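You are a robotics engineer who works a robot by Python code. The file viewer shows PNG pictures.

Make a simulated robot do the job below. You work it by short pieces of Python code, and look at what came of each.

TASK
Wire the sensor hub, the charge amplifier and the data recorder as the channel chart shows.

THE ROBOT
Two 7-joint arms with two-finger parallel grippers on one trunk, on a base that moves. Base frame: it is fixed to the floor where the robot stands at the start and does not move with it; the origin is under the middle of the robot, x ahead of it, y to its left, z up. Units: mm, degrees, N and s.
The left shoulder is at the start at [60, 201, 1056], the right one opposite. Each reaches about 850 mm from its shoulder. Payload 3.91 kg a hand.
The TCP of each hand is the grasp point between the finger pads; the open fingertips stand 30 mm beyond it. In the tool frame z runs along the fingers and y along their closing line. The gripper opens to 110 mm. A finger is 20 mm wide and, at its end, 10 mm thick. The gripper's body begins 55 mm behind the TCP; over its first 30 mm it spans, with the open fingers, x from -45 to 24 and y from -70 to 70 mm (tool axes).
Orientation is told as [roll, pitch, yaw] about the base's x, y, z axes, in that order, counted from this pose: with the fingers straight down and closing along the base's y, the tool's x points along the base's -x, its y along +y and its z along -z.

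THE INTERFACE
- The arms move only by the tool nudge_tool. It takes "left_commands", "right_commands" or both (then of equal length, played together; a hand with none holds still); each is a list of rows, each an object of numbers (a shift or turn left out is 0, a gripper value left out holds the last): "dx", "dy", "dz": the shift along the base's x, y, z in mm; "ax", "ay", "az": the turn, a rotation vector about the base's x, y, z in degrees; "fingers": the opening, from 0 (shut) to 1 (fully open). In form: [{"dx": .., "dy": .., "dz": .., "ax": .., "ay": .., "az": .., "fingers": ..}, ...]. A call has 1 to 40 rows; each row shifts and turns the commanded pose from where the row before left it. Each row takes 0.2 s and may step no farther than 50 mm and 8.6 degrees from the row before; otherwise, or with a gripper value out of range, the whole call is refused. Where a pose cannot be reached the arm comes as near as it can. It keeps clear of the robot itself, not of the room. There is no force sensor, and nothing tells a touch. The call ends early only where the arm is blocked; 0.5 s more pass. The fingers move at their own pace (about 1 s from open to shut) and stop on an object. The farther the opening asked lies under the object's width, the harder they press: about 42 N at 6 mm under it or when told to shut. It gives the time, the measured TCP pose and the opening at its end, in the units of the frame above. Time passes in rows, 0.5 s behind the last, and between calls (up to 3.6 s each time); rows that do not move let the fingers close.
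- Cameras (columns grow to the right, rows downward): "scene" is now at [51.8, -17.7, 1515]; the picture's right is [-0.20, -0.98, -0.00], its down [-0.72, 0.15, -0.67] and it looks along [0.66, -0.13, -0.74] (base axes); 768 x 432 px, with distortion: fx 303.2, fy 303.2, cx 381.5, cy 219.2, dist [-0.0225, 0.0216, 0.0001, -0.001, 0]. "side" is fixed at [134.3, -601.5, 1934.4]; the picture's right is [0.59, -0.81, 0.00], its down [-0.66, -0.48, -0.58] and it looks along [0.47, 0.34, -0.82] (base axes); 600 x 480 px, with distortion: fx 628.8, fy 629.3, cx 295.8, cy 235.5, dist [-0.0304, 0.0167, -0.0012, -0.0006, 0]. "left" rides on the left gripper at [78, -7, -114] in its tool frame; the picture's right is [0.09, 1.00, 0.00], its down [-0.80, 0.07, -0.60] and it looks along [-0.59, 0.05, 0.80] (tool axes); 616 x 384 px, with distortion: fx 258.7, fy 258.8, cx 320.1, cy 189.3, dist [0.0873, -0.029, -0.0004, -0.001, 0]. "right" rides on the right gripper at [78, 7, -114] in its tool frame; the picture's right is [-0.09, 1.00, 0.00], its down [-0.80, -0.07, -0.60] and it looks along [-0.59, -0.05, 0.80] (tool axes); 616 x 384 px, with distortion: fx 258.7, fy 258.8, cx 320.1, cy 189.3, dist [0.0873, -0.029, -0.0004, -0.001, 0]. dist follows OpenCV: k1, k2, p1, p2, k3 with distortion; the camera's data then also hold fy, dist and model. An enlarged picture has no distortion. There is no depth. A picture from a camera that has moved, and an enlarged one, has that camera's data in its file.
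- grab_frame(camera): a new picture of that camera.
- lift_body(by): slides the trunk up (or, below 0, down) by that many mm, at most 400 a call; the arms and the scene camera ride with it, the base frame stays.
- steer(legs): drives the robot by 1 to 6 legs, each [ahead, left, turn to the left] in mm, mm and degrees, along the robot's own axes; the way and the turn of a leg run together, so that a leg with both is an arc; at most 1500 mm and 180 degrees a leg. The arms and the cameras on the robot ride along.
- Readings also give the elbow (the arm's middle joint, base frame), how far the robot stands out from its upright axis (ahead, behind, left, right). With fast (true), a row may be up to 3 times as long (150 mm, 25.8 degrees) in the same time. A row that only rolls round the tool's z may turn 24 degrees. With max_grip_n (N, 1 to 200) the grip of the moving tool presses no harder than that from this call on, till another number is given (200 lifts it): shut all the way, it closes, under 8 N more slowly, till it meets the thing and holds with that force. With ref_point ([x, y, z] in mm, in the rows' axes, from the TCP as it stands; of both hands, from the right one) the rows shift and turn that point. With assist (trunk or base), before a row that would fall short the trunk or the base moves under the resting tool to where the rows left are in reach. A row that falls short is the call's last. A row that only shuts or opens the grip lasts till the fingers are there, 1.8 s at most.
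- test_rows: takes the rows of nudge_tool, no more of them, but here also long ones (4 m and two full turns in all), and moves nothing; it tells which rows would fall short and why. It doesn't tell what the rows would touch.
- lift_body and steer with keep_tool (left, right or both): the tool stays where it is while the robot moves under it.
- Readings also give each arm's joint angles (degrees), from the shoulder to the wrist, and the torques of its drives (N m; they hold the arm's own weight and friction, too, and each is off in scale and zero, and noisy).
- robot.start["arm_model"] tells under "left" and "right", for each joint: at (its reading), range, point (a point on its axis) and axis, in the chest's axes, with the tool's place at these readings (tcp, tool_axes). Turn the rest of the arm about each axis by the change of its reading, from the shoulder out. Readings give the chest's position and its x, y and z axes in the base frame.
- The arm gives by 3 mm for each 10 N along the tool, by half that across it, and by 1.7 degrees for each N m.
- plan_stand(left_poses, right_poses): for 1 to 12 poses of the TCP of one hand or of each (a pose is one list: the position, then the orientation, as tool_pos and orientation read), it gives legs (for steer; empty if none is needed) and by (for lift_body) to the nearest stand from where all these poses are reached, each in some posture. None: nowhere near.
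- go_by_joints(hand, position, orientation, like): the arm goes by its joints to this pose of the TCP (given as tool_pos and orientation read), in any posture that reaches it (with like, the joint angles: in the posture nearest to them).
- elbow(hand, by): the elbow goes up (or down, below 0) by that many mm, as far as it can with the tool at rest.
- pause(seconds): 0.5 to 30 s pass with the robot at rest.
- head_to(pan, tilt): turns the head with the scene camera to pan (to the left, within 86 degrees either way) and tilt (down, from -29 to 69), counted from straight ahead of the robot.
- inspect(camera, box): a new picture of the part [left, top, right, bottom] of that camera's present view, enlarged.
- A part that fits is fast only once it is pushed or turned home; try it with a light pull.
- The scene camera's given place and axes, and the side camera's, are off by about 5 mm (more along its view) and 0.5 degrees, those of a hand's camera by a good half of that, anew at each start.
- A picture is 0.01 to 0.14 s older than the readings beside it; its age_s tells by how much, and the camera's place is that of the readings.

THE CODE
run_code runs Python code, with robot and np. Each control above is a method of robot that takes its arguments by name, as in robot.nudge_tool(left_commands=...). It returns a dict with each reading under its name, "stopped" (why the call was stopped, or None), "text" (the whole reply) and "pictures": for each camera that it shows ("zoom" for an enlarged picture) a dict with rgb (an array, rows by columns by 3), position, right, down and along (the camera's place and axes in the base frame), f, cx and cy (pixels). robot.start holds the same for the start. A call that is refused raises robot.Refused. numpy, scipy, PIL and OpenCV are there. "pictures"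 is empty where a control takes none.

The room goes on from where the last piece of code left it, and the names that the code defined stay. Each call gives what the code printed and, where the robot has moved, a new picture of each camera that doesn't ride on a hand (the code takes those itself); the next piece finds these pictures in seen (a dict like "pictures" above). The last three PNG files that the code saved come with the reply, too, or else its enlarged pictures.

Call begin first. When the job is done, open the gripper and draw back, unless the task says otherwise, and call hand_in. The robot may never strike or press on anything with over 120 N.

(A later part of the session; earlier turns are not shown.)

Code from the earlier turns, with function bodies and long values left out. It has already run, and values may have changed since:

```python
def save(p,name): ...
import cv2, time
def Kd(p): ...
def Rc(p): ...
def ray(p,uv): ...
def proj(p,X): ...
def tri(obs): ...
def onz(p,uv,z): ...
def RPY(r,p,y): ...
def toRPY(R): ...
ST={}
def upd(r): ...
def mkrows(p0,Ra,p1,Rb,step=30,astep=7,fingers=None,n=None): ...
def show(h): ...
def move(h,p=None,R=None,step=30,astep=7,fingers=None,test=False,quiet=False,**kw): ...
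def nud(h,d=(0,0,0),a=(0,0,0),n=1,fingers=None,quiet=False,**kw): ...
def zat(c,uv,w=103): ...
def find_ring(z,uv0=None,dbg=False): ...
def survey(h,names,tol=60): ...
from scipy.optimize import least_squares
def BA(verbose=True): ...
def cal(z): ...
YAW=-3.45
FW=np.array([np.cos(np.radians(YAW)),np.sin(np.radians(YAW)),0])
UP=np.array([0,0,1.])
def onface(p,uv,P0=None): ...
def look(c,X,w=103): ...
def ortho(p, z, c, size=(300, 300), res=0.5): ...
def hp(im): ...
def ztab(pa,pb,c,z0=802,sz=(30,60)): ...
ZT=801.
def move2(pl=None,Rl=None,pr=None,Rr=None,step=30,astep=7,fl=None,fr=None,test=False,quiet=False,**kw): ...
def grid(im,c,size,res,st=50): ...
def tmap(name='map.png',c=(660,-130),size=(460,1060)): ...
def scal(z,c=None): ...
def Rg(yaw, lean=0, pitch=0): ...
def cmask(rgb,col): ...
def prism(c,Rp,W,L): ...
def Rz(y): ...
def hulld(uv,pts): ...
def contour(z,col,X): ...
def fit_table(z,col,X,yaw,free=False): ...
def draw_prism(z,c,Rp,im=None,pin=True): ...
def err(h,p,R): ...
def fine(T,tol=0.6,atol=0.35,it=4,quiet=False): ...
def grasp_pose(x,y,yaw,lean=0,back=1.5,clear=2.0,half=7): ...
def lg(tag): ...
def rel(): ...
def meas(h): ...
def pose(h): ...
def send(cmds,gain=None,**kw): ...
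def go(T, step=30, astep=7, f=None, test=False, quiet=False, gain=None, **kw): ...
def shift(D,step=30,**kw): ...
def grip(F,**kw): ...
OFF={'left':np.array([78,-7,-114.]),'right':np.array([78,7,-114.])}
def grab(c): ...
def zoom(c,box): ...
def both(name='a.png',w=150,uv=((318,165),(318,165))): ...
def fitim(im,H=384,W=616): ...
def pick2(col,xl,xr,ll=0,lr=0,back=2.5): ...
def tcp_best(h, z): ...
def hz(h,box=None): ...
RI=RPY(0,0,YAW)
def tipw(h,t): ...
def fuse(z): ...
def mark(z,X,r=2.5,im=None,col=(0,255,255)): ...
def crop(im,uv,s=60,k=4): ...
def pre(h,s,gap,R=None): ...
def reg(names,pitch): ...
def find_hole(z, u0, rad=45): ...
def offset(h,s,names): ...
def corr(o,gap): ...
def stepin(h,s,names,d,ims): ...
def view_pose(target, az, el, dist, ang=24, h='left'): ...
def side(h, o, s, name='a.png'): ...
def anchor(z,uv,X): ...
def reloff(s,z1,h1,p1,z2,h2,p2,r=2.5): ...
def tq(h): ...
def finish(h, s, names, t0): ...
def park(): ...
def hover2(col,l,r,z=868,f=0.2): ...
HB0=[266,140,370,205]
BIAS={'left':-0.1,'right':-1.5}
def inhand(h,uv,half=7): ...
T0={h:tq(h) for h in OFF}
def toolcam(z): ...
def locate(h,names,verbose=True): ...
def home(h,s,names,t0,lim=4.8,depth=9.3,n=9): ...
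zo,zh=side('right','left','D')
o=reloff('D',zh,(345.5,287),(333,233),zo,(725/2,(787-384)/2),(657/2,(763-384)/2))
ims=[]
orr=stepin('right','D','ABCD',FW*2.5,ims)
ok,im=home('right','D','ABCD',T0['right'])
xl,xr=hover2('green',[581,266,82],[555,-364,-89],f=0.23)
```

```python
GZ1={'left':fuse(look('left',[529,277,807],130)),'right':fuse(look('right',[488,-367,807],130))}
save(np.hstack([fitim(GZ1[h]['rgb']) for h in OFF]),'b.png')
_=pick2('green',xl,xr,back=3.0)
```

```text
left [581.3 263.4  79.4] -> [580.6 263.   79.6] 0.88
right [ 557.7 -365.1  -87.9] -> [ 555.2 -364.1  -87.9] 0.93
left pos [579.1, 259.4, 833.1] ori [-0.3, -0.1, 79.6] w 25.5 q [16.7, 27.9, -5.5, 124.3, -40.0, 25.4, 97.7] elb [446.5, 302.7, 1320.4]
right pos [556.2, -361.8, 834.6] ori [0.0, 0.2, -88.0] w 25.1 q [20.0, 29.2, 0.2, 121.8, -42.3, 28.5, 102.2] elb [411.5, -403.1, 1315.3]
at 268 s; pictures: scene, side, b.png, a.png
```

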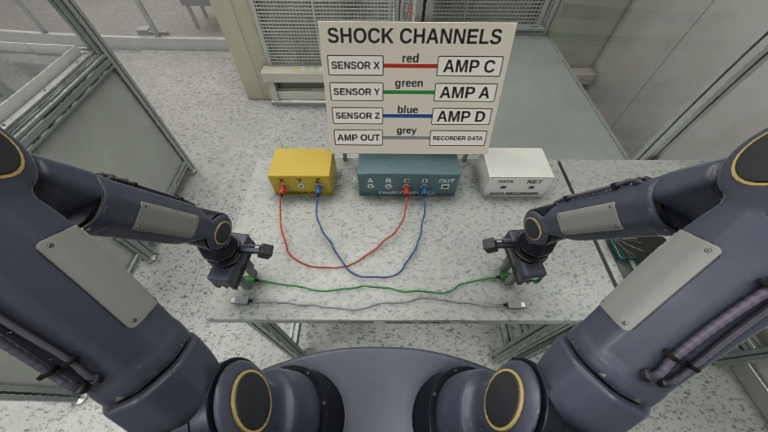

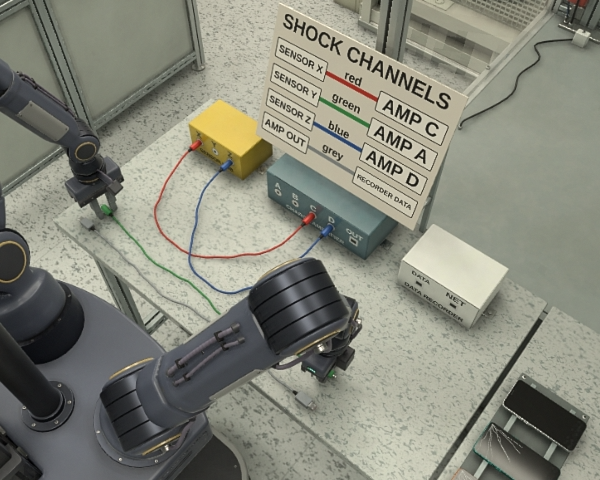

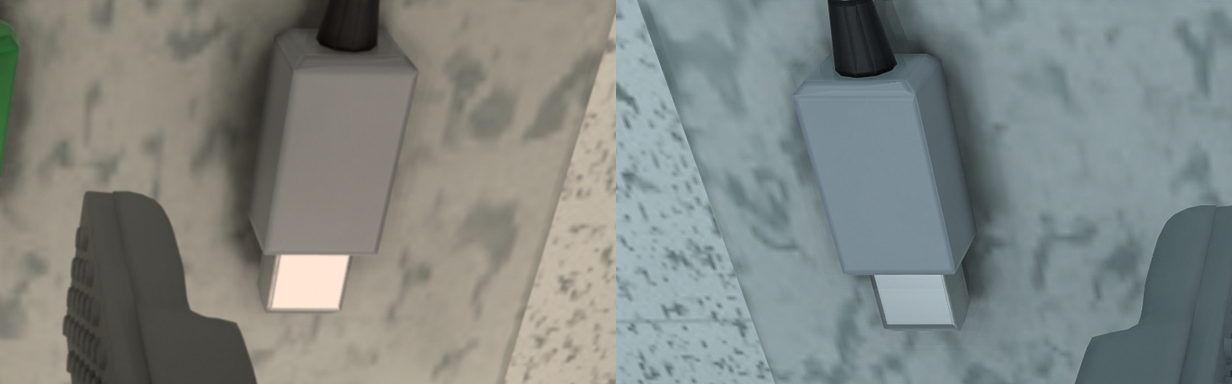

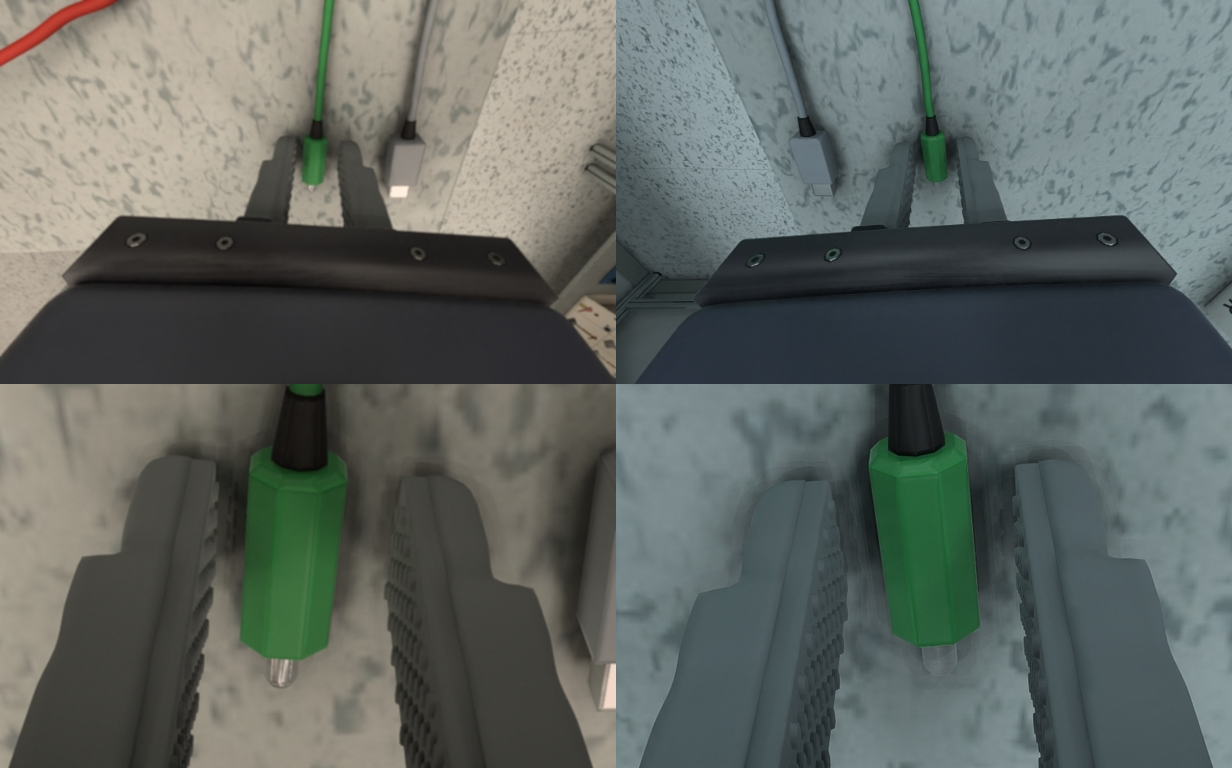

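```python
shift({'right':(0,1.2,-1.2)},quiet=True)
grip({'left':0,'right':0})
Z0={h:hz(h,HB0) for h in OFF}
for h in OFF: print(h,Z0[h]['tcp'],meas(h)[0],pose(h)[0],toRPY(meas(h)[1]))
shift({'left':(0,-4,25),'right':(0,4,25)},step=8,quiet=True)
go({'left':([585,245,980],Rg(78)),'right':([560,-335,980],Rg(-85))},step=15)
go({'left':([640,200,1110],Rg(42)),'right':([625,-170,1110],Rg(-45))},step=20)
T={'left':([770,158,1120],RI),'right':([755,-36,1120],RI)}
go(T,test=True); go(T,step=20); upd(robot.pause(seconds=1))
Z2={h:hz(h,HB0) for h in OFF}
save(np.vstack([np.hstack([fitim(Z[h]['rgb']) for h in OFF]) for Z in(Z0,Z2)]),'a.png')
```

```text
{'left': 12.2, 'right': 12.1}
left [578.8 260.6 833.6] [578.9 259.4 833.6] [580.  260.  832.8] [-0.2 -0.1 79.6]
right [ 555.6 -360.4  832.3] [ 555.7 -360.8  831.9] [ 556.  -360.4  832. ] [ -0.1   0.2 -88. ]
left pos [585.6, 245.8, 982.5] ori [-0.1, 0.3, 78.0] w 12.2 q [14.9, 6.6, 5.9, 118.3, -25.1, 54.5, 86.9] elb [334.3, 287.6, 1367.3]
right pos [560.8, -334.8, 980.9] ori [-0.3, 0.0, -84.7] w 12.1 q [14.4, 8.8, 9.4, 117.4, -26.4, 55.2, 91.7] elb [306.6, -365.4, 1365.8]
left pos [639.0, 199.7, 1108.9] ori [-0.1, 0.2, 42.1] w 12.2 q [6.9, 7.9, 14.5, 95.6, -22.1, 80.2, 57.6] elb [339.7, 282.4, 1367.5]
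right pos [624.6, -168.3, 1110.4] ori [0.2, 0.2, -45.3] w 12.1 q [-4.4, 19.1, 27.5, 92.8, -25.6, 81.9, 79.6] elb [366.4, -344.6, 1362.7]
every row is in reach
left pos [770.5, 158.5, 1119.8] ori [0.0, -0.1, -3.1] w 12.2 q [4.3, 32.1, 22.5, 64.7, -31.1, 90.7, 17.0] elb [476.1, 265.1, 1319.6]
right pos [754.7, -36.0, 1122.6] ori [-0.2, -0.2, -3.1] w 12.1 q [-21.0, 51.9, 30.4, 48.7, -38.5, 97.7, 42.8] elb [513.2, -234.1, 1285.0]
at 280 s; pictures: scene, side, a.png
```

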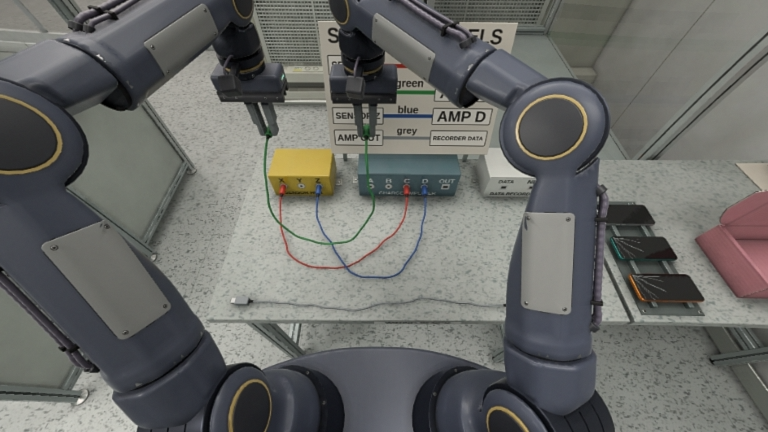

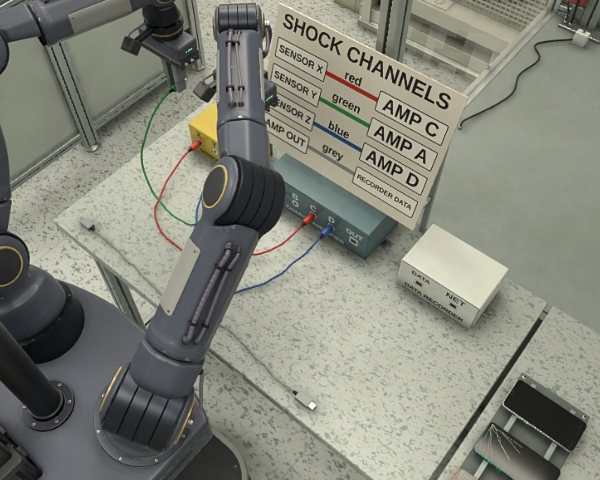

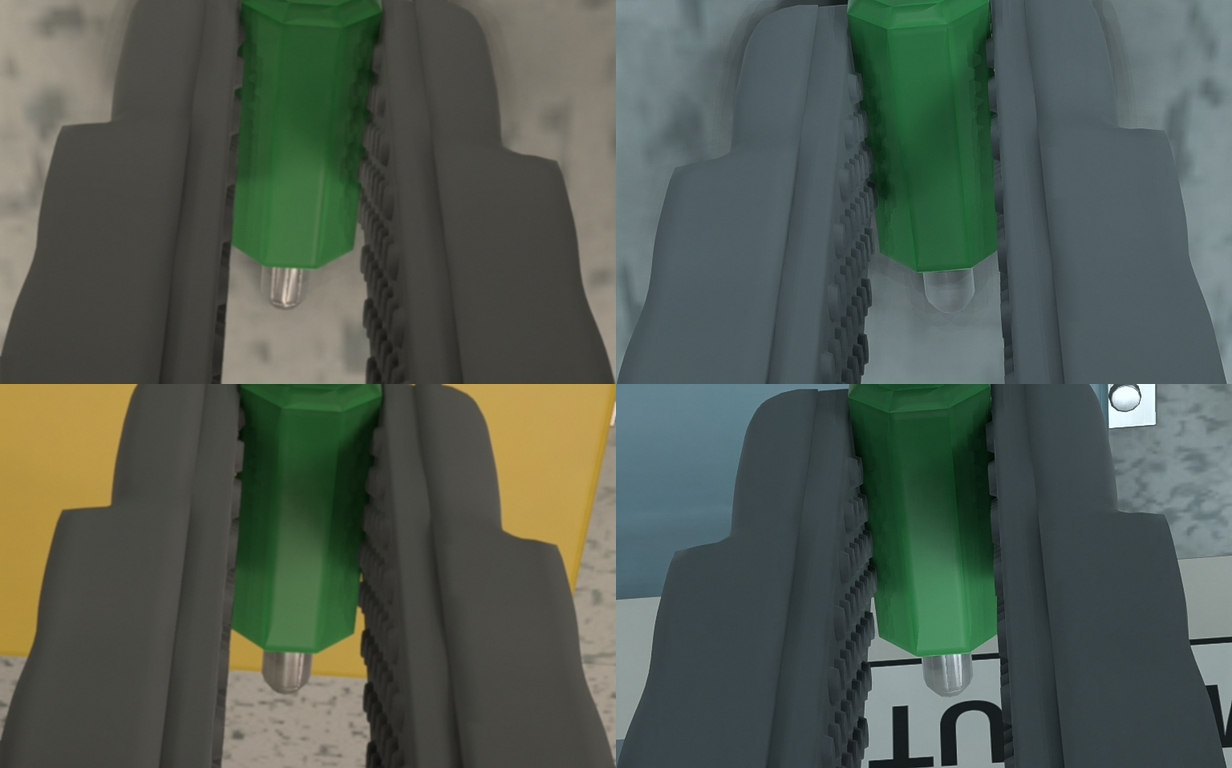

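```python
def find_ring2(z,u0):
    g=cv2.GaussianBlur(z['rgb'][...,1].astype(np.float32),(0,0),0.8); H,W=g.shape
    x0,y0=int(u0[0]),int(u0[1]); roi=g[max(0,y0-45):y0+45,max(0,x0-55):x0+55]
    if roi.size==0: return None
    lo,hi=np.percentile(roi,3),np.percentile(roi,75); best=None
    for t in (0.45,0.35,0.55):
        m=(g<lo+t*(hi-lo)).astype(np.uint8); m=cv2.morphologyEx(m,cv2.MORPH_OPEN,np.ones((5,5),np.uint8))
        for c in cv2.findContours(m,cv2.RETR_LIST,cv2.CHAIN_APPROX_NONE)[0]:
            if len(c)<40: continue
            (x,y),(a,b),an=cv2.fitEllipse(c); A=cv2.contourArea(c)
            if 48<max(a,b)<78 and 26<min(a,b)<50 and abs(A/(np.pi*a*b/4)-1)<0.03 and np.hypot(x-u0[0],y-u0[1])<35: return np.array([x,y,a,b])
    return None
_fr=find_ring
def find_ring(z,uv0=None,dbg=False):
    e=_fr(z,uv0)
    if e is None or np.linalg.norm(e[:2]-uv0)>40: e=find_ring2(z,uv0)
    return e
inhand('left',(286.5,286)); inhand('right',(331.5,288))
RL=RI; RR=RPY(0,0.2,YAW)
pl,_=pre('left','Y',55); pr,_=pre('right','A',55,RR)
go({'left':(pl+UP*130,RL),'right':(pr+UP*130,RR)},step=12,quiet=True)
go({'left':(pl+UP*40+FW*15,RL),'right':(pr+UP*40+FW*15,RR)},step=12,quiet=True)
go({'left':pre('left','Y',12),'right':pre('right','A',12,RR)},step=10); upd(robot.pause(seconds=.5))
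ol=offset('left','Y','Y'); orr=offset('right','A','AB')
shift({'left':corr(ol,6),'right':corr(orr,6)},step=4,quiet=True); upd(robot.pause(seconds=.5))
ol=offset('left','Y','Y'); orr=offset('right','A','AB')
T0={h:tq(h) for h in OFF}; print(T0)
Z3={h:hz(h) for h in OFF}
save(np.vstack([np.hstack([grab('left')['rgb'],grab('right')['rgb']]),np.hstack([fitim(Z3[h]['rgb']) for h in OFF])]),'a.png')
```

```text
left [-24.9   0.2  25.5]
right [-24.2   1.2  23.3]
NOTE right off by [ 2.2 -1.5 -2.7]
left pos [800.7, 158.0, 870.1] ori [0.0, -0.3, -3.6] w 12.2 q [10.9, 51.2, 15.8, 76.9, -38.7, 58.8, 21.2] elb [552.2, 268.6, 1238.8]
right pos [790.2, -39.5, 868.6] ori [-0.3, 0.0, -3.8] w 12.1 q [-11.1, 69.4, 25.9, 61.6, -46.8, 68.9, 47.4] elb [576.1, -238.6, 1189.0]
left ['Y'] corr [-0.2, 0.94, -0.18] res px [0.2, -0.0]
   Y gap,left,up [12.78, 0.92, -1.03] ori [-0.1  0.5 -3.5]
right ['A', 'B'] corr [-1.43, -0.34, -0.45] res px [0.3, 0.1, -0.4, -0.4]
   A gap,left,up [14.19, -1.0, -2.09] ori [-0.2  0.1 -3.8]
left ['Y'] corr [-0.16, 1.04, -0.13] res px [0.2, -0.0]
   Y gap,left,up [5.58, 0.64, -0.22] ori [-0.   0.3 -3.5]
right ['A', 'B'] corr [-1.43, -0.24, -1.02] res px [0.0, 0.8, -0.1, -1.1]
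   A gap,left,up [6.29, 0.23, 1.13] ori [-0.4  0.1 -3.7]
{'left': 0.0, 'right': 0.13}
at 289 s; pictures: scene, side, a.png
```

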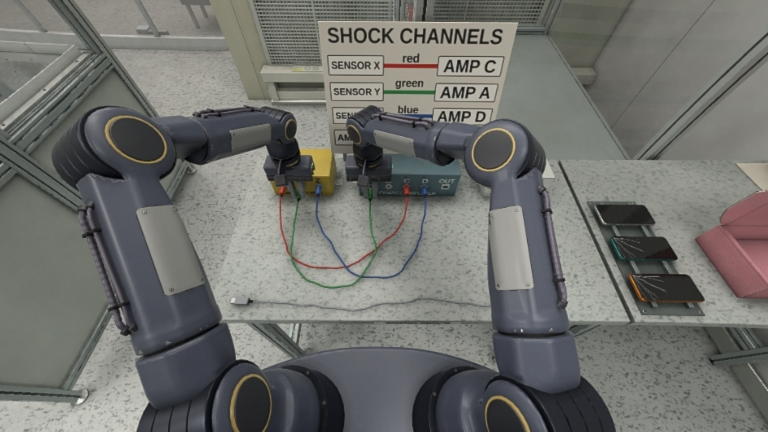

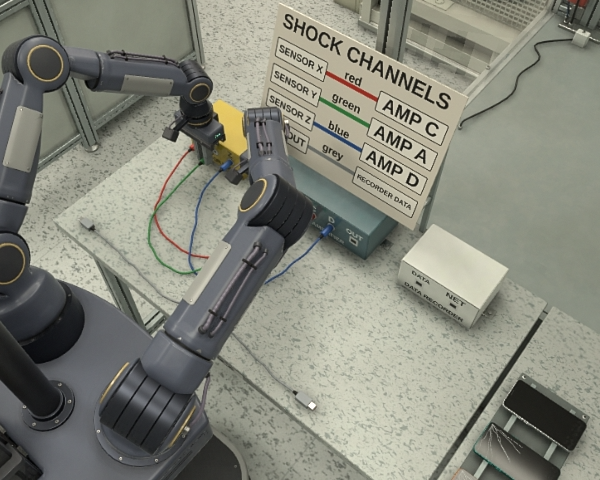

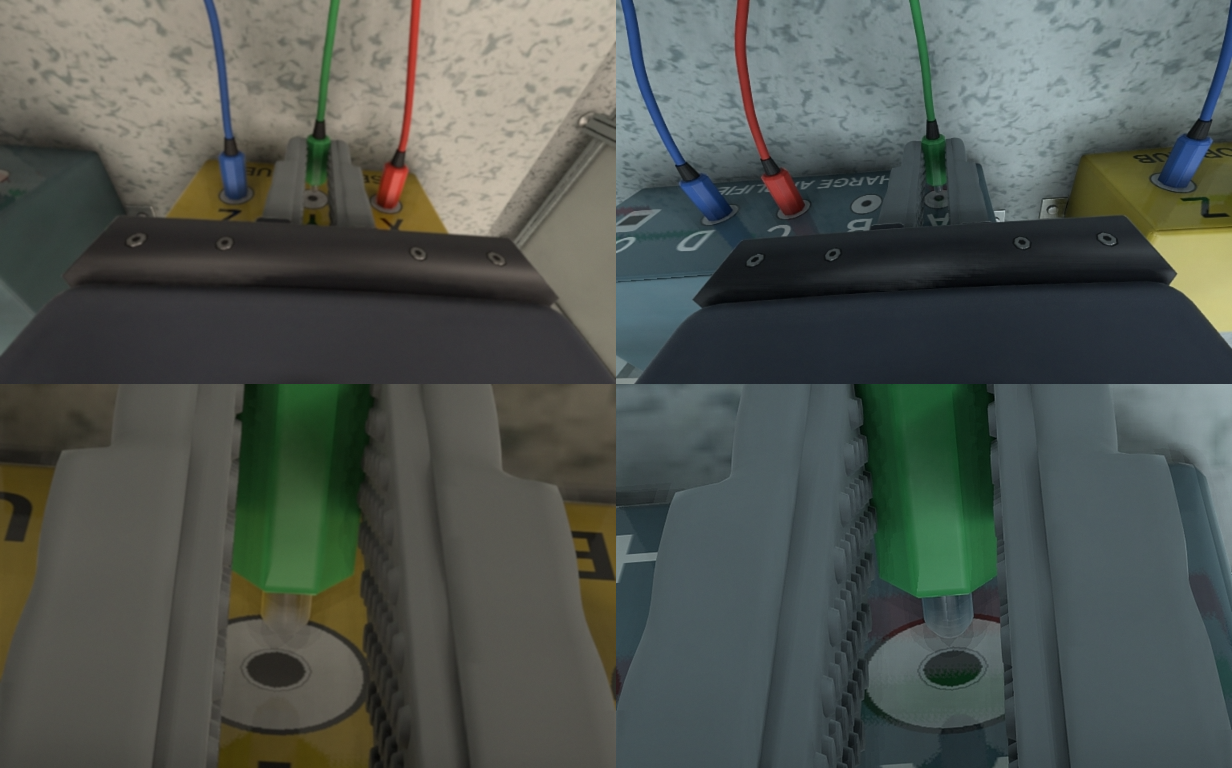

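```python
ims=[]
orr=stepin('right','A','AB',corr(orr,2.0),ims)
orr=stepin('right','A','AB',corr(orr,-1.5),ims)
orr=stepin('right','A','AB',FW*2.5,ims)
save(np.hstack(ims),'a.png')
```

```text
right ['B'] corr [-1.63, 0.05, -1.21] res px [-0.0, -0.4]
   A gap,left,up [1.79, 0.6, 0.1] ori [-0.3  0.2 -3.7]
   cmd-meas fw -0.5 tq [-7.63, -14.8, 3.77, -3.68, 0.0, 0.1, 0.02]
right ['B'] corr [-1.2, 0.01, -0.86] res px [-0.0, -0.3]
   A gap,left,up [-1.33, 0.01, -0.22] ori [-0.4  0.1 -3.8]
   cmd-meas fw 0.6 tq [-8.38, -14.89, 4.16, -4.39, -0.02, -0.62, 0.0]
right ['B'] corr [-1.26, -0.26, -0.76] res px [-0.1, -0.3]
   A gap,left,up [-2.75, -0.18, -0.7] ori [-0.2  0.1 -3.8]
   cmd-meas fw 1.5 tq [-7.24, -14.26, 3.34, -4.62, -0.28, -0.79, 0.01]
at 293 s; pictures: scene, side, a.png
```

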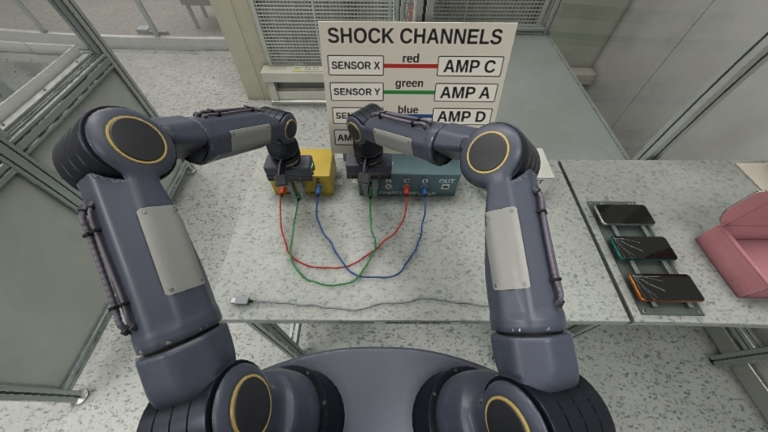

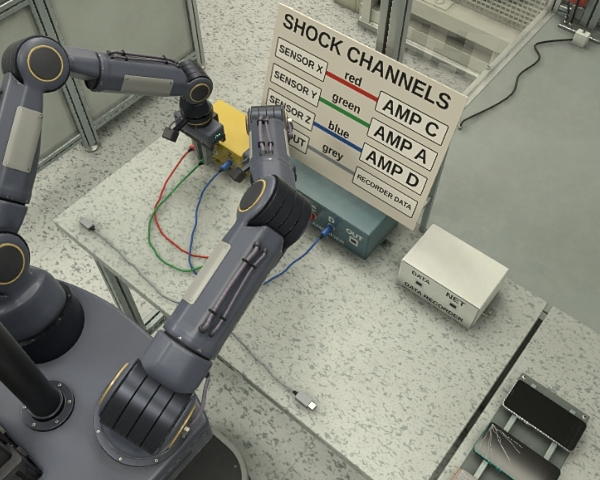

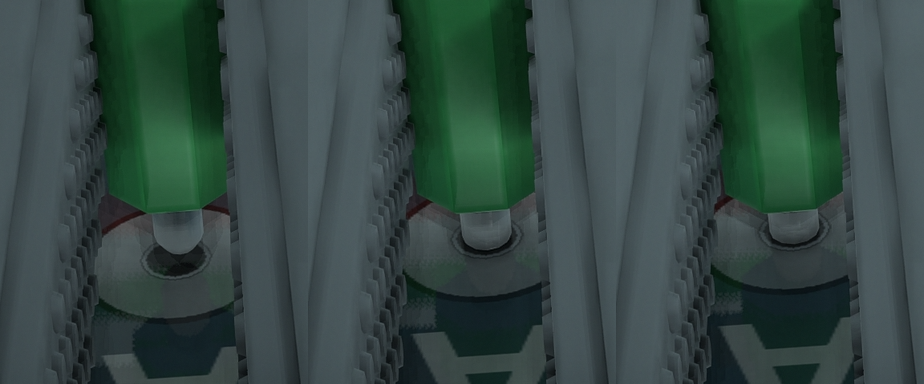

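```python
ok,im=home('right','A','AB',T0['right'],depth=9.0); save(im,'a.png')
if ok:
    save(finish('right','A','AB',T0['right']),'b.png')
    ims=[]
    ol=offset('left','Y','Y')
    ol=stepin('left','Y','Y',corr(ol,3.0),ims)
    save(np.hstack(ims),'c.png')
```

```text
NOTE right off by [-3.5  1.   0.8]
right ['B'] corr [-1.27, 0.12, -0.93] res px [-0.0, -0.3]
   A gap,left,up [-3.88, -0.06, -0.34] ori [-0.3  0.4 -3.7]
   cmd-meas fw 3.4 tq [-6.8, -14.77, 3.12, -5.56, -0.53, -1.46, -0.03]
NOTE right off by [-5.   1.   0.5]
right ['B'] corr [-2.21, -0.41, -1.29] res px [-0.1, -0.5]
   A gap,left,up [-5.09, -0.09, -0.49] ori [-0.4  0.7 -3.7]
   cmd-meas fw 5.0 tq [-6.4, -15.66, 2.81, -6.61, -0.89, -2.27, -0.01]
NOTE right off by [-5.3  0.6 -0.2]
right ['B'] corr [-1.9, 0.2, -1.34] res px [-0.0, -0.4]
   A gap,left,up [-7.7, -0.33, -0.98] ori [-0.3  0.6 -3.6]
   cmd-meas fw 3.9 tq [-6.35, -15.83, 3.09, -6.31, -0.82, -2.05, 0.01]
NOTE right off by [-4.3  1.2  0.2]
right ['B'] corr [-2.03, 0.18, -1.38] res px [-0.0, -0.5]
   A gap,left,up [-9.79, -0.18, -0.69] ori [-0.4  0.7 -3.6]
   cmd-meas fw 4.3 tq [-6.12, -15.71, 2.87, -6.87, -0.9, -2.42, -0.01]
NOTE right off by [-6.7  1.5  0.3]
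right ['B'] corr [-2.73, -0.66, -1.41] res px [-0.2, -0.6]
   A gap,left,up [-9.96, -0.23, -0.85] ori [-0.4  0.9 -3.6]
   cmd-meas fw 6.7 tq [-5.77, -15.96, 2.49, -8.48, -1.33, -3.72, -0.03]
NOTE right off by [-9.   1.6  0.4]
right ['B'] corr [-2.93, -0.03, -1.8] res px [-0.1, -0.6]
   A gap,left,up [-10.44, -0.5, -1.56] ori [-0.6  1.4 -3.7]
   cmd-meas fw 8.9 tq [-4.77, -17.06, 2.03, -11.17, -2.02, -5.59, -0.02]
HOME
right ['B'] corr [-2.19, -0.43, -1.24] res px [-0.1, -0.5]
   A gap,left,up [-9.59, -0.08, -0.43] ori [-0.2 -0.1 -3.6]
pull torque 0.75
NOTE right off by [-5.7  1.3  0.2]
press -2.58
rest -0.61
{'right': 29.3}
left ['Y'] corr [-0.22, 1.12, -0.18] res px [0.2, -0.1]
   Y gap,left,up [5.53, 0.17, -0.3] ori [-0.   0.3 -3.5]
left ['Y'] corr [-0.73, 1.58, -0.56] res px [0.3, -0.2]
   Y gap,left,up [2.84, 0.27, 0.03] ori [-0.   0.3 -3.5]
   cmd-meas fw -0.6 tq [-7.31, -18.18, 3.29, -6.18, 0.04, 0.0, -0.13]
at 310 s; pictures: scene, side, a.png, b.png, c.png
```

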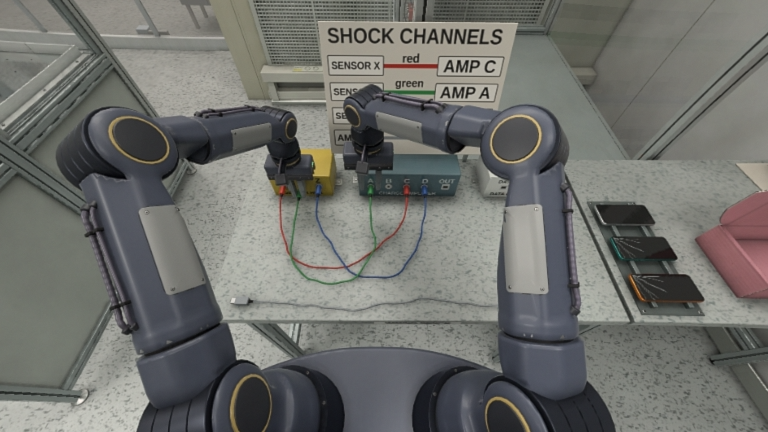

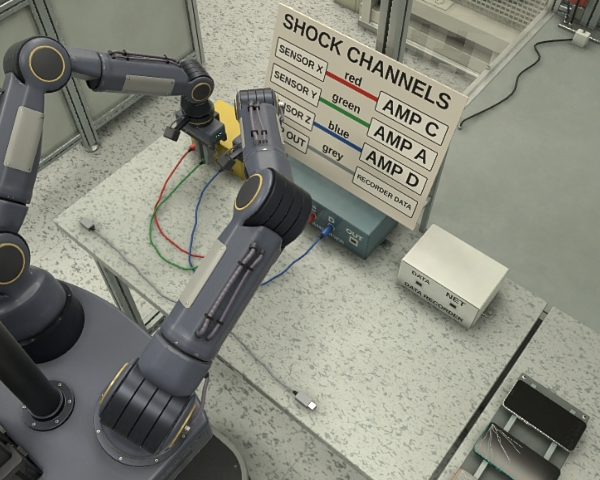

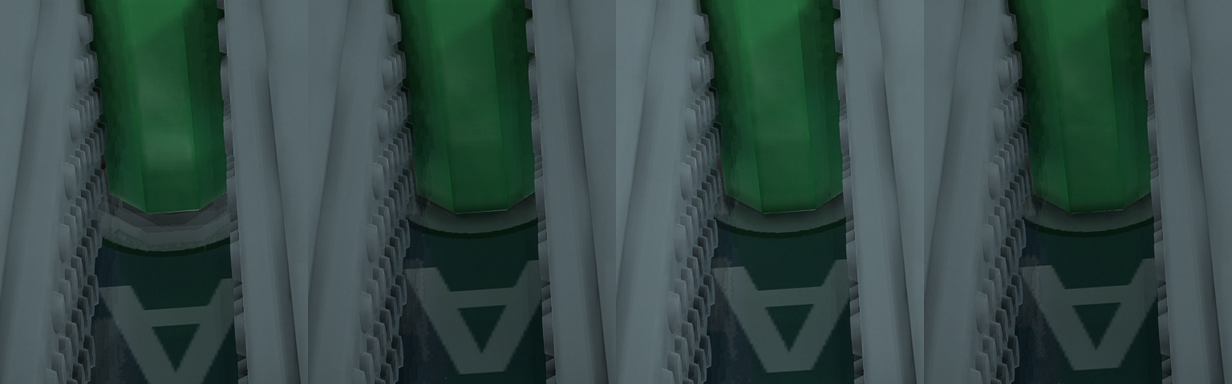

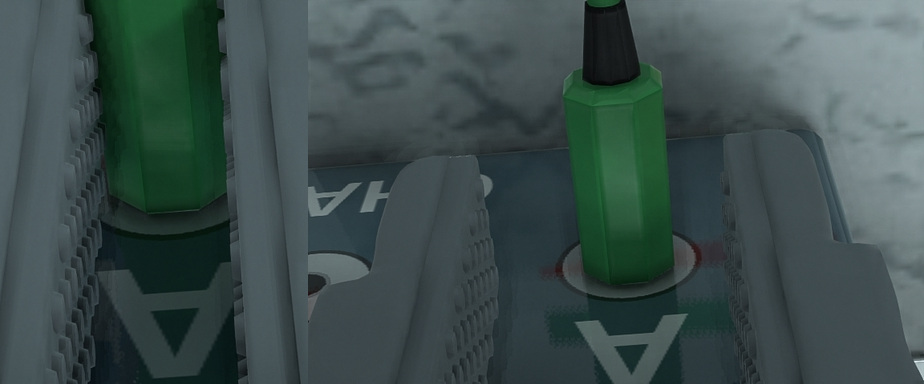

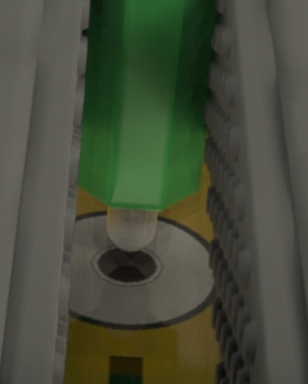

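```python
ims=[]
ol=stepin('left','Y','Y',corr(ol,-1.2),ims)
ol=stepin('left','Y','Y',FW*2.5,ims)
save(np.hstack(ims),'a.png')
```

```text
no socket seen
   Y gap,left,up [-1.09, -0.9, 0.52] ori [ 0.   0.3 -3.5]
   cmd-meas fw 0.4 tq [-7.66, -17.04, 3.33, -6.09, 0.1, -0.37, -0.15]
no socket seen
   Y gap,left,up [-2.85, -0.68, 1.29] ori [ 0.   0.5 -3.5]
   cmd-meas fw 0.9 tq [-7.7, -16.81, 3.39, -6.69, 0.01, -0.86, -0.16]
at 313 s; pictures: scene, side, a.png
```

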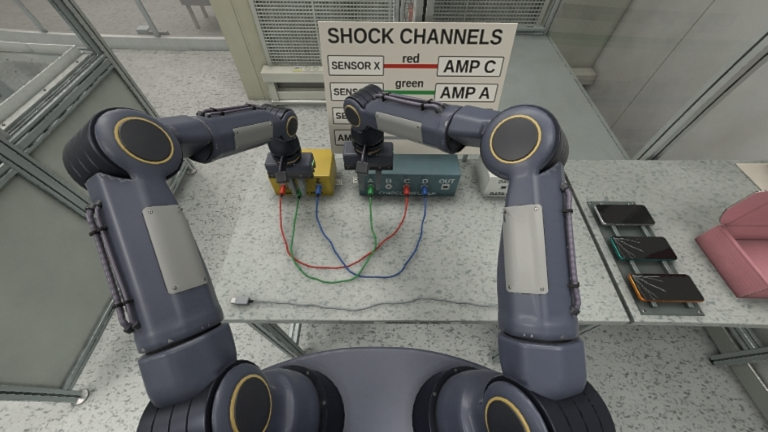

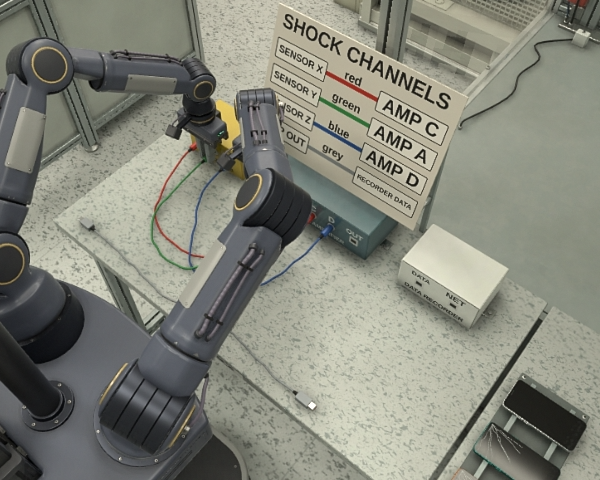

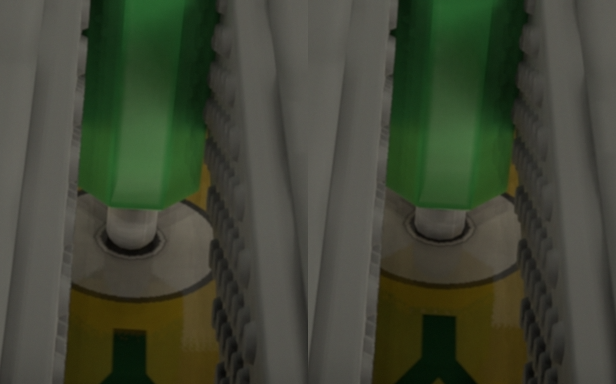

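```python
ok,im=home('left','Y','Y',T0['left'],depth=9.3); save(im,'a.png')
if ok:
    save(finish('left','Y','Y',T0['left']),'b.png')
```

```text
no socket seen
   Y gap,left,up [-4.13, -0.96, 0.2] ori [-0.1  1.  -3.7]
   cmd-meas fw 2.1 tq [-7.39, -18.6, 3.24, -8.36, -0.49, -1.46, -0.12]
no socket seen
   Y gap,left,up [-6.02, -1.09, 0.37] ori [ 0.1  1.  -3.6]
   cmd-meas fw 2.2 tq [-8.2, -17.45, 3.72, -8.93, -0.49, -2.27, -0.16]
no socket seen
   Y gap,left,up [-8.95, -1.63, 1.09] ori [-0.   1.  -3.6]
   cmd-meas fw 2.4 tq [-8.31, -19.0, 3.87, -8.68, -0.39, -1.82, -0.14]
NOTE left off by [-3.4  0.7  1.6]
no socket seen
   Y gap,left,up [-10.01, -1.05, 0.95] ori [ 0.   1.1 -3.5]
   cmd-meas fw 3.4 tq [-7.97, -17.8, 3.59, -9.0, -0.5, -2.21, -0.15]
NOTE left off by [-5.7  0.8  1.7]
no socket seen
   Y gap,left,up [-10.8, -0.72, 1.14] ori [ 0.1  1.5 -3.5]
   cmd-meas fw 5.7 tq [-8.57, -17.76, 4.04, -11.22, -0.91, -3.73, -0.17]
NOTE left off by [-8.   1.   1.8]
no socket seen
   Y gap,left,up [-11.38, -0.67, 1.31] ori [ 0.1  2.  -3.5]
   cmd-meas fw 7.9 tq [-9.08, -19.45, 4.54, -12.95, -1.23, -4.7, -0.18]
NOTE left off by [-10.1   0.7   0.3]
no socket seen
   Y gap,left,up [-12.08, -1.01, 0.28] ori [ 0.1  2.2 -3.5]
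   cmd-meas fw 9.9 tq [-9.54, -20.07, 5.01, -14.2, -1.45, -5.59, -0.18]
HOME
no socket seen
   Y gap,left,up [-9.82, -1.07, 0.84] ori [ 0.1  0.1 -3.5]
pull torque 0.39
NOTE left off by [-5.   0.6  1. ]
press -2.92
rest -0.33
{'left': 29.4}
at 330 s; pictures: scene, side, a.png, b.png
```

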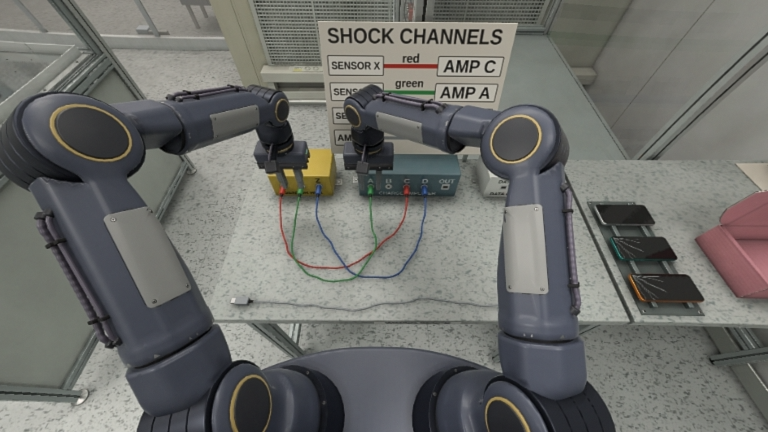

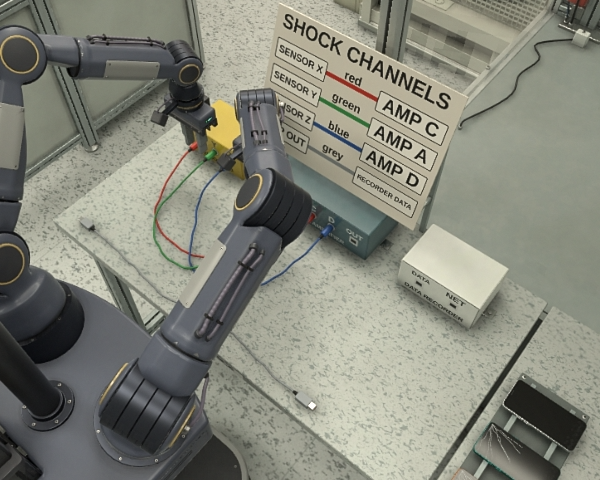

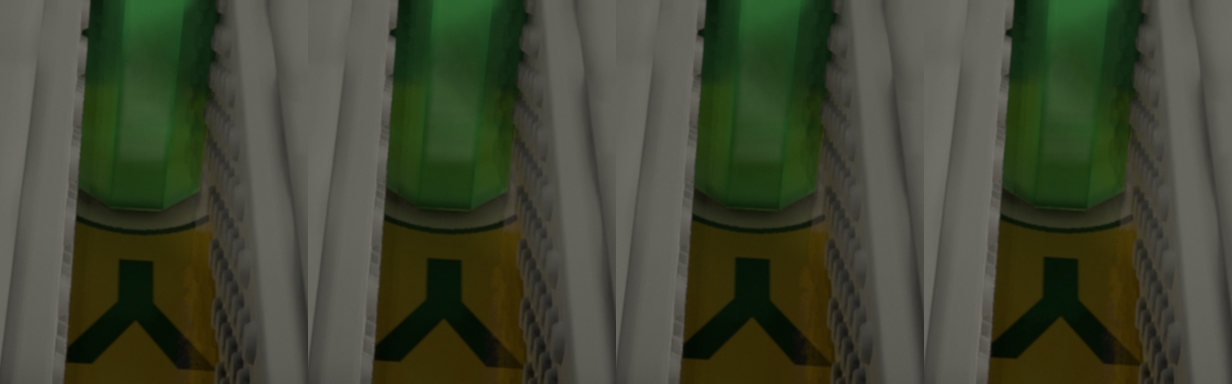

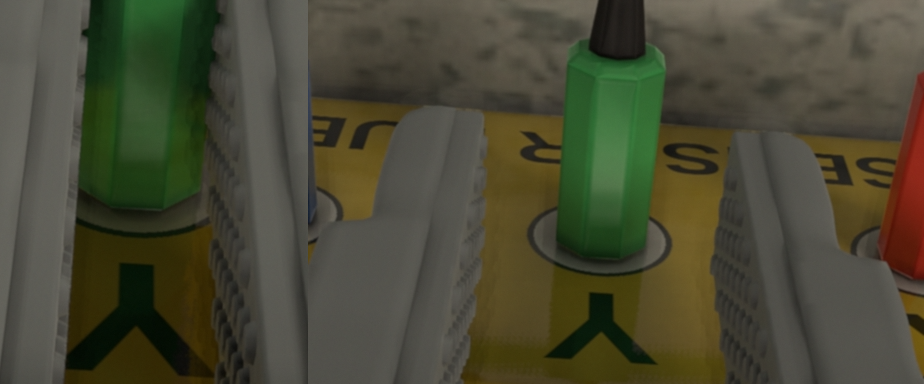

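```python
go({'left':([720,180,990],RI),'right':([700,-120,990],RI)},quiet=True)
T={'left':([529,272,950],Rg(87)),'right':([488,-362,950],Rg(-93))}
go(T,test=True); go(T,f={'left':0.3,'right':0.3},quiet=True)
T={'left':([529,272,865],None),'right':([488,-362,865],None)}
go(T,test=True); go(T,step=15)
GZ2={'left':fuse(look('left',[529,278,807],115)),'right':fuse(look('right',[488,-368,807],115))}
save(np.vstack([np.hstack([grab('left')['rgb'],grab('right')['rgb']]),np.hstack([fitim(GZ2[h]['rgb']) for h in OFF])]),'a.png')
```

```text
every row is in reach
every row is in reach
left pos [530.4, 273.2, 863.7] ori [-0.1, 0.0, 86.7] w 33.4 q [22.4, 17.3, -3.2, 132.4, -40.0, 27.0, 100.2] elb [390.8, 305.3, 1345.4]
right pos [487.0, -360.9, 866.0] ori [0.1, 0.0, -93.1] w 33.4 q [26.0, 16.5, 2.8, 134.3, -44.2, 27.9, 105.5] elb [340.3, -396.3, 1347.9]
at 338 s; pictures: scene, side, a.png
```

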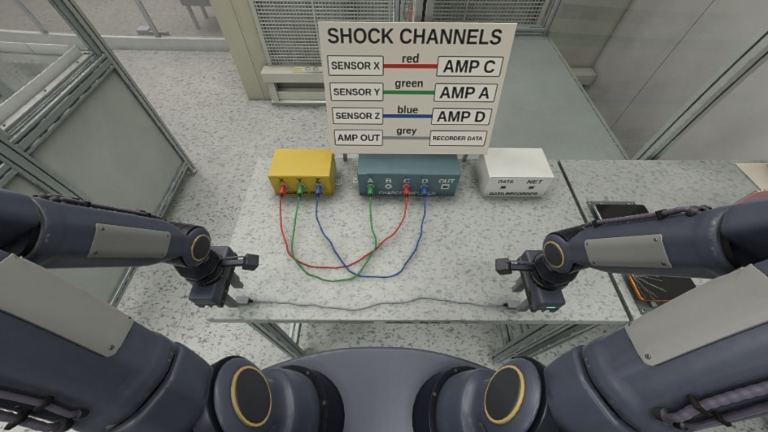

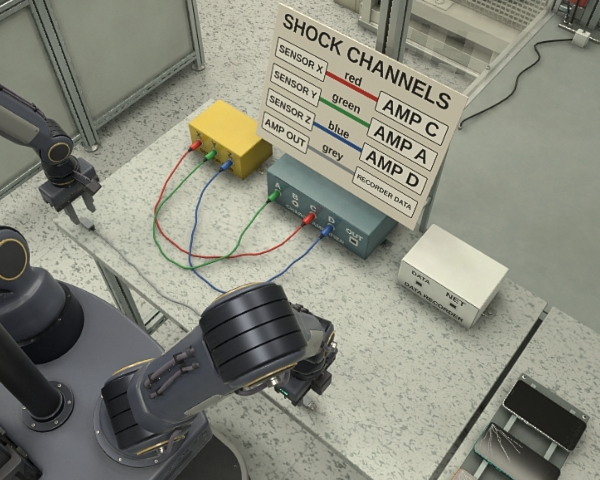

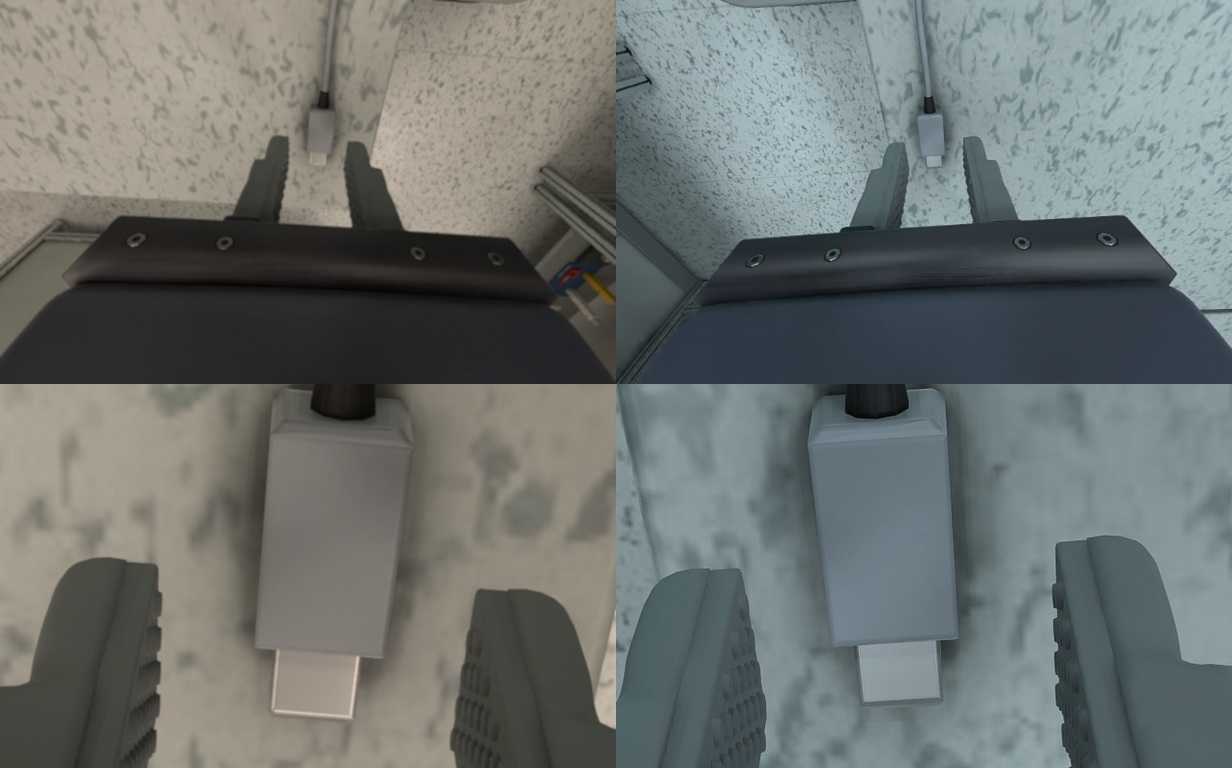

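```python
def gmodel(d):
    W,H,L,T,w,h=d
    return {'F+':(0,W/2,H/2),'F-':(0,-W/2,H/2),'R+':(-L,W/2,H/2),'R-':(-L,-W/2,H/2),'B+':(0,W/2,-H/2),'B-':(0,-W/2,-H/2),'T+':(T,w/2,h/2),'T-':(T,-w/2,h/2),'U+':(T,w/2,-h/2),'U-':(T,-w/2,-h/2)}
GO=[('left',GZ2['left'],{'F+':(383,274),'F-':(255,264),'R+':(413,62),'R-':(269,53),'T+':(354,336),'T-':(271,330)}),
('left',GZ1['left'],{'F+':(378,253),'F-':(265,254),'R+':(417,70),'R-':(293,70),'B-':(249,219),'T+':(341,311),'T-':(267,311),'U-':(258,288)}),
('right',GZ2['right'],{'F+':(342,254),'F-':(216,262),'R+':(331,51),'R-':(192,60),'T+':(327,320),'T-':(246,324)}),
('right',GZ1['right'],{'F+':(340,274),'F-':(227,273),'R+':(301,96),'R-':(178,98),'B+':(359,237),'T+':(344,329),'T-':(268,328),'U+':(354,303)})]
def gres(x):
    M=gmodel(x[:6]); out=[]
    for i,(h,z,pts) in enumerate(GO):
        p=x[6:9] if h=='left' else x[9:12]; q=dict(z); q['position']=z['position']+x[12+3*i:15+3*i]
        for k,u in pts.items(): out+=list(proj(q,np.array([p[0],p[1],ZT+x[1]/2])+Rz(p[2])@np.array(M[k]))-u)
    return np.r_[out,x[12:]/0.7]
s=least_squares(gres,np.r_[18,14,28,12,12,8,529,290,87,488,-380,-93,np.zeros(12)]); np.set_printoptions(precision=2); print(s.x,np.abs(s.fun).max()); GD=s.x[:6]; gl=s.x[6:9]; gr=s.x[9:12]
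```

```text
[  17.16   11.99   28.43   11.41   11.76    7.37  528.19  285.34   86.44  483.9  -376.53  -93.94    0.23   -0.49    0.3    -0.23    0.49    0.12   -0.21
   -0.59   -0.04    0.21    0.59   -0.37] 2.5067190253830063
at 338 s; pictures: none, as the robot has not moved
```

```python
np.set_printoptions(precision=1)
GL=grasp_pose(*gl,back=17.5,clear=1.5,half=6); GR=grasp_pose(*gr,back=17.5,clear=1.5,half=6)
go({'left':(GL[0]+UP*14,GL[1]),'right':(GR[0]+UP*14,GR[1])},step=8,quiet=True)
go({'left':GL,'right':GR},step=4); upd(robot.pause(seconds=.5))
for h in OFF: print(h,hz(h)['tcp'],tq(h),ST[h+'_joint torques'])
_=both()
```

```text
left pos [527.0, 267.3, 832.7] ori [-0.1, 0.0, 86.7] w 33.4 q [19.2, 23.8, -8.6, 133.4, -47.2, 19.6, 107.5] elb [427.5, 306.4, 1333.6]
right pos [483.6, -358.3, 833.1] ori [0.1, 0.0, -94.0] w 33.4 q [22.4, 23.5, -3.9, 134.9, -53.7, 20.5, 115.4] elb [378.8, -398.4, 1330.4]
left [526.2 267.9 832.7] -0.03 [-4.1, -10.15, 1.11, -3.27, 0.05, -0.03, -0.13]
right [ 484.1 -358.2  832.4] 0.12 [-3.14, -7.18, 1.78, -0.73, 0.0, 0.12, 0.0]
at 340 s; pictures: scene, side, a.png
```

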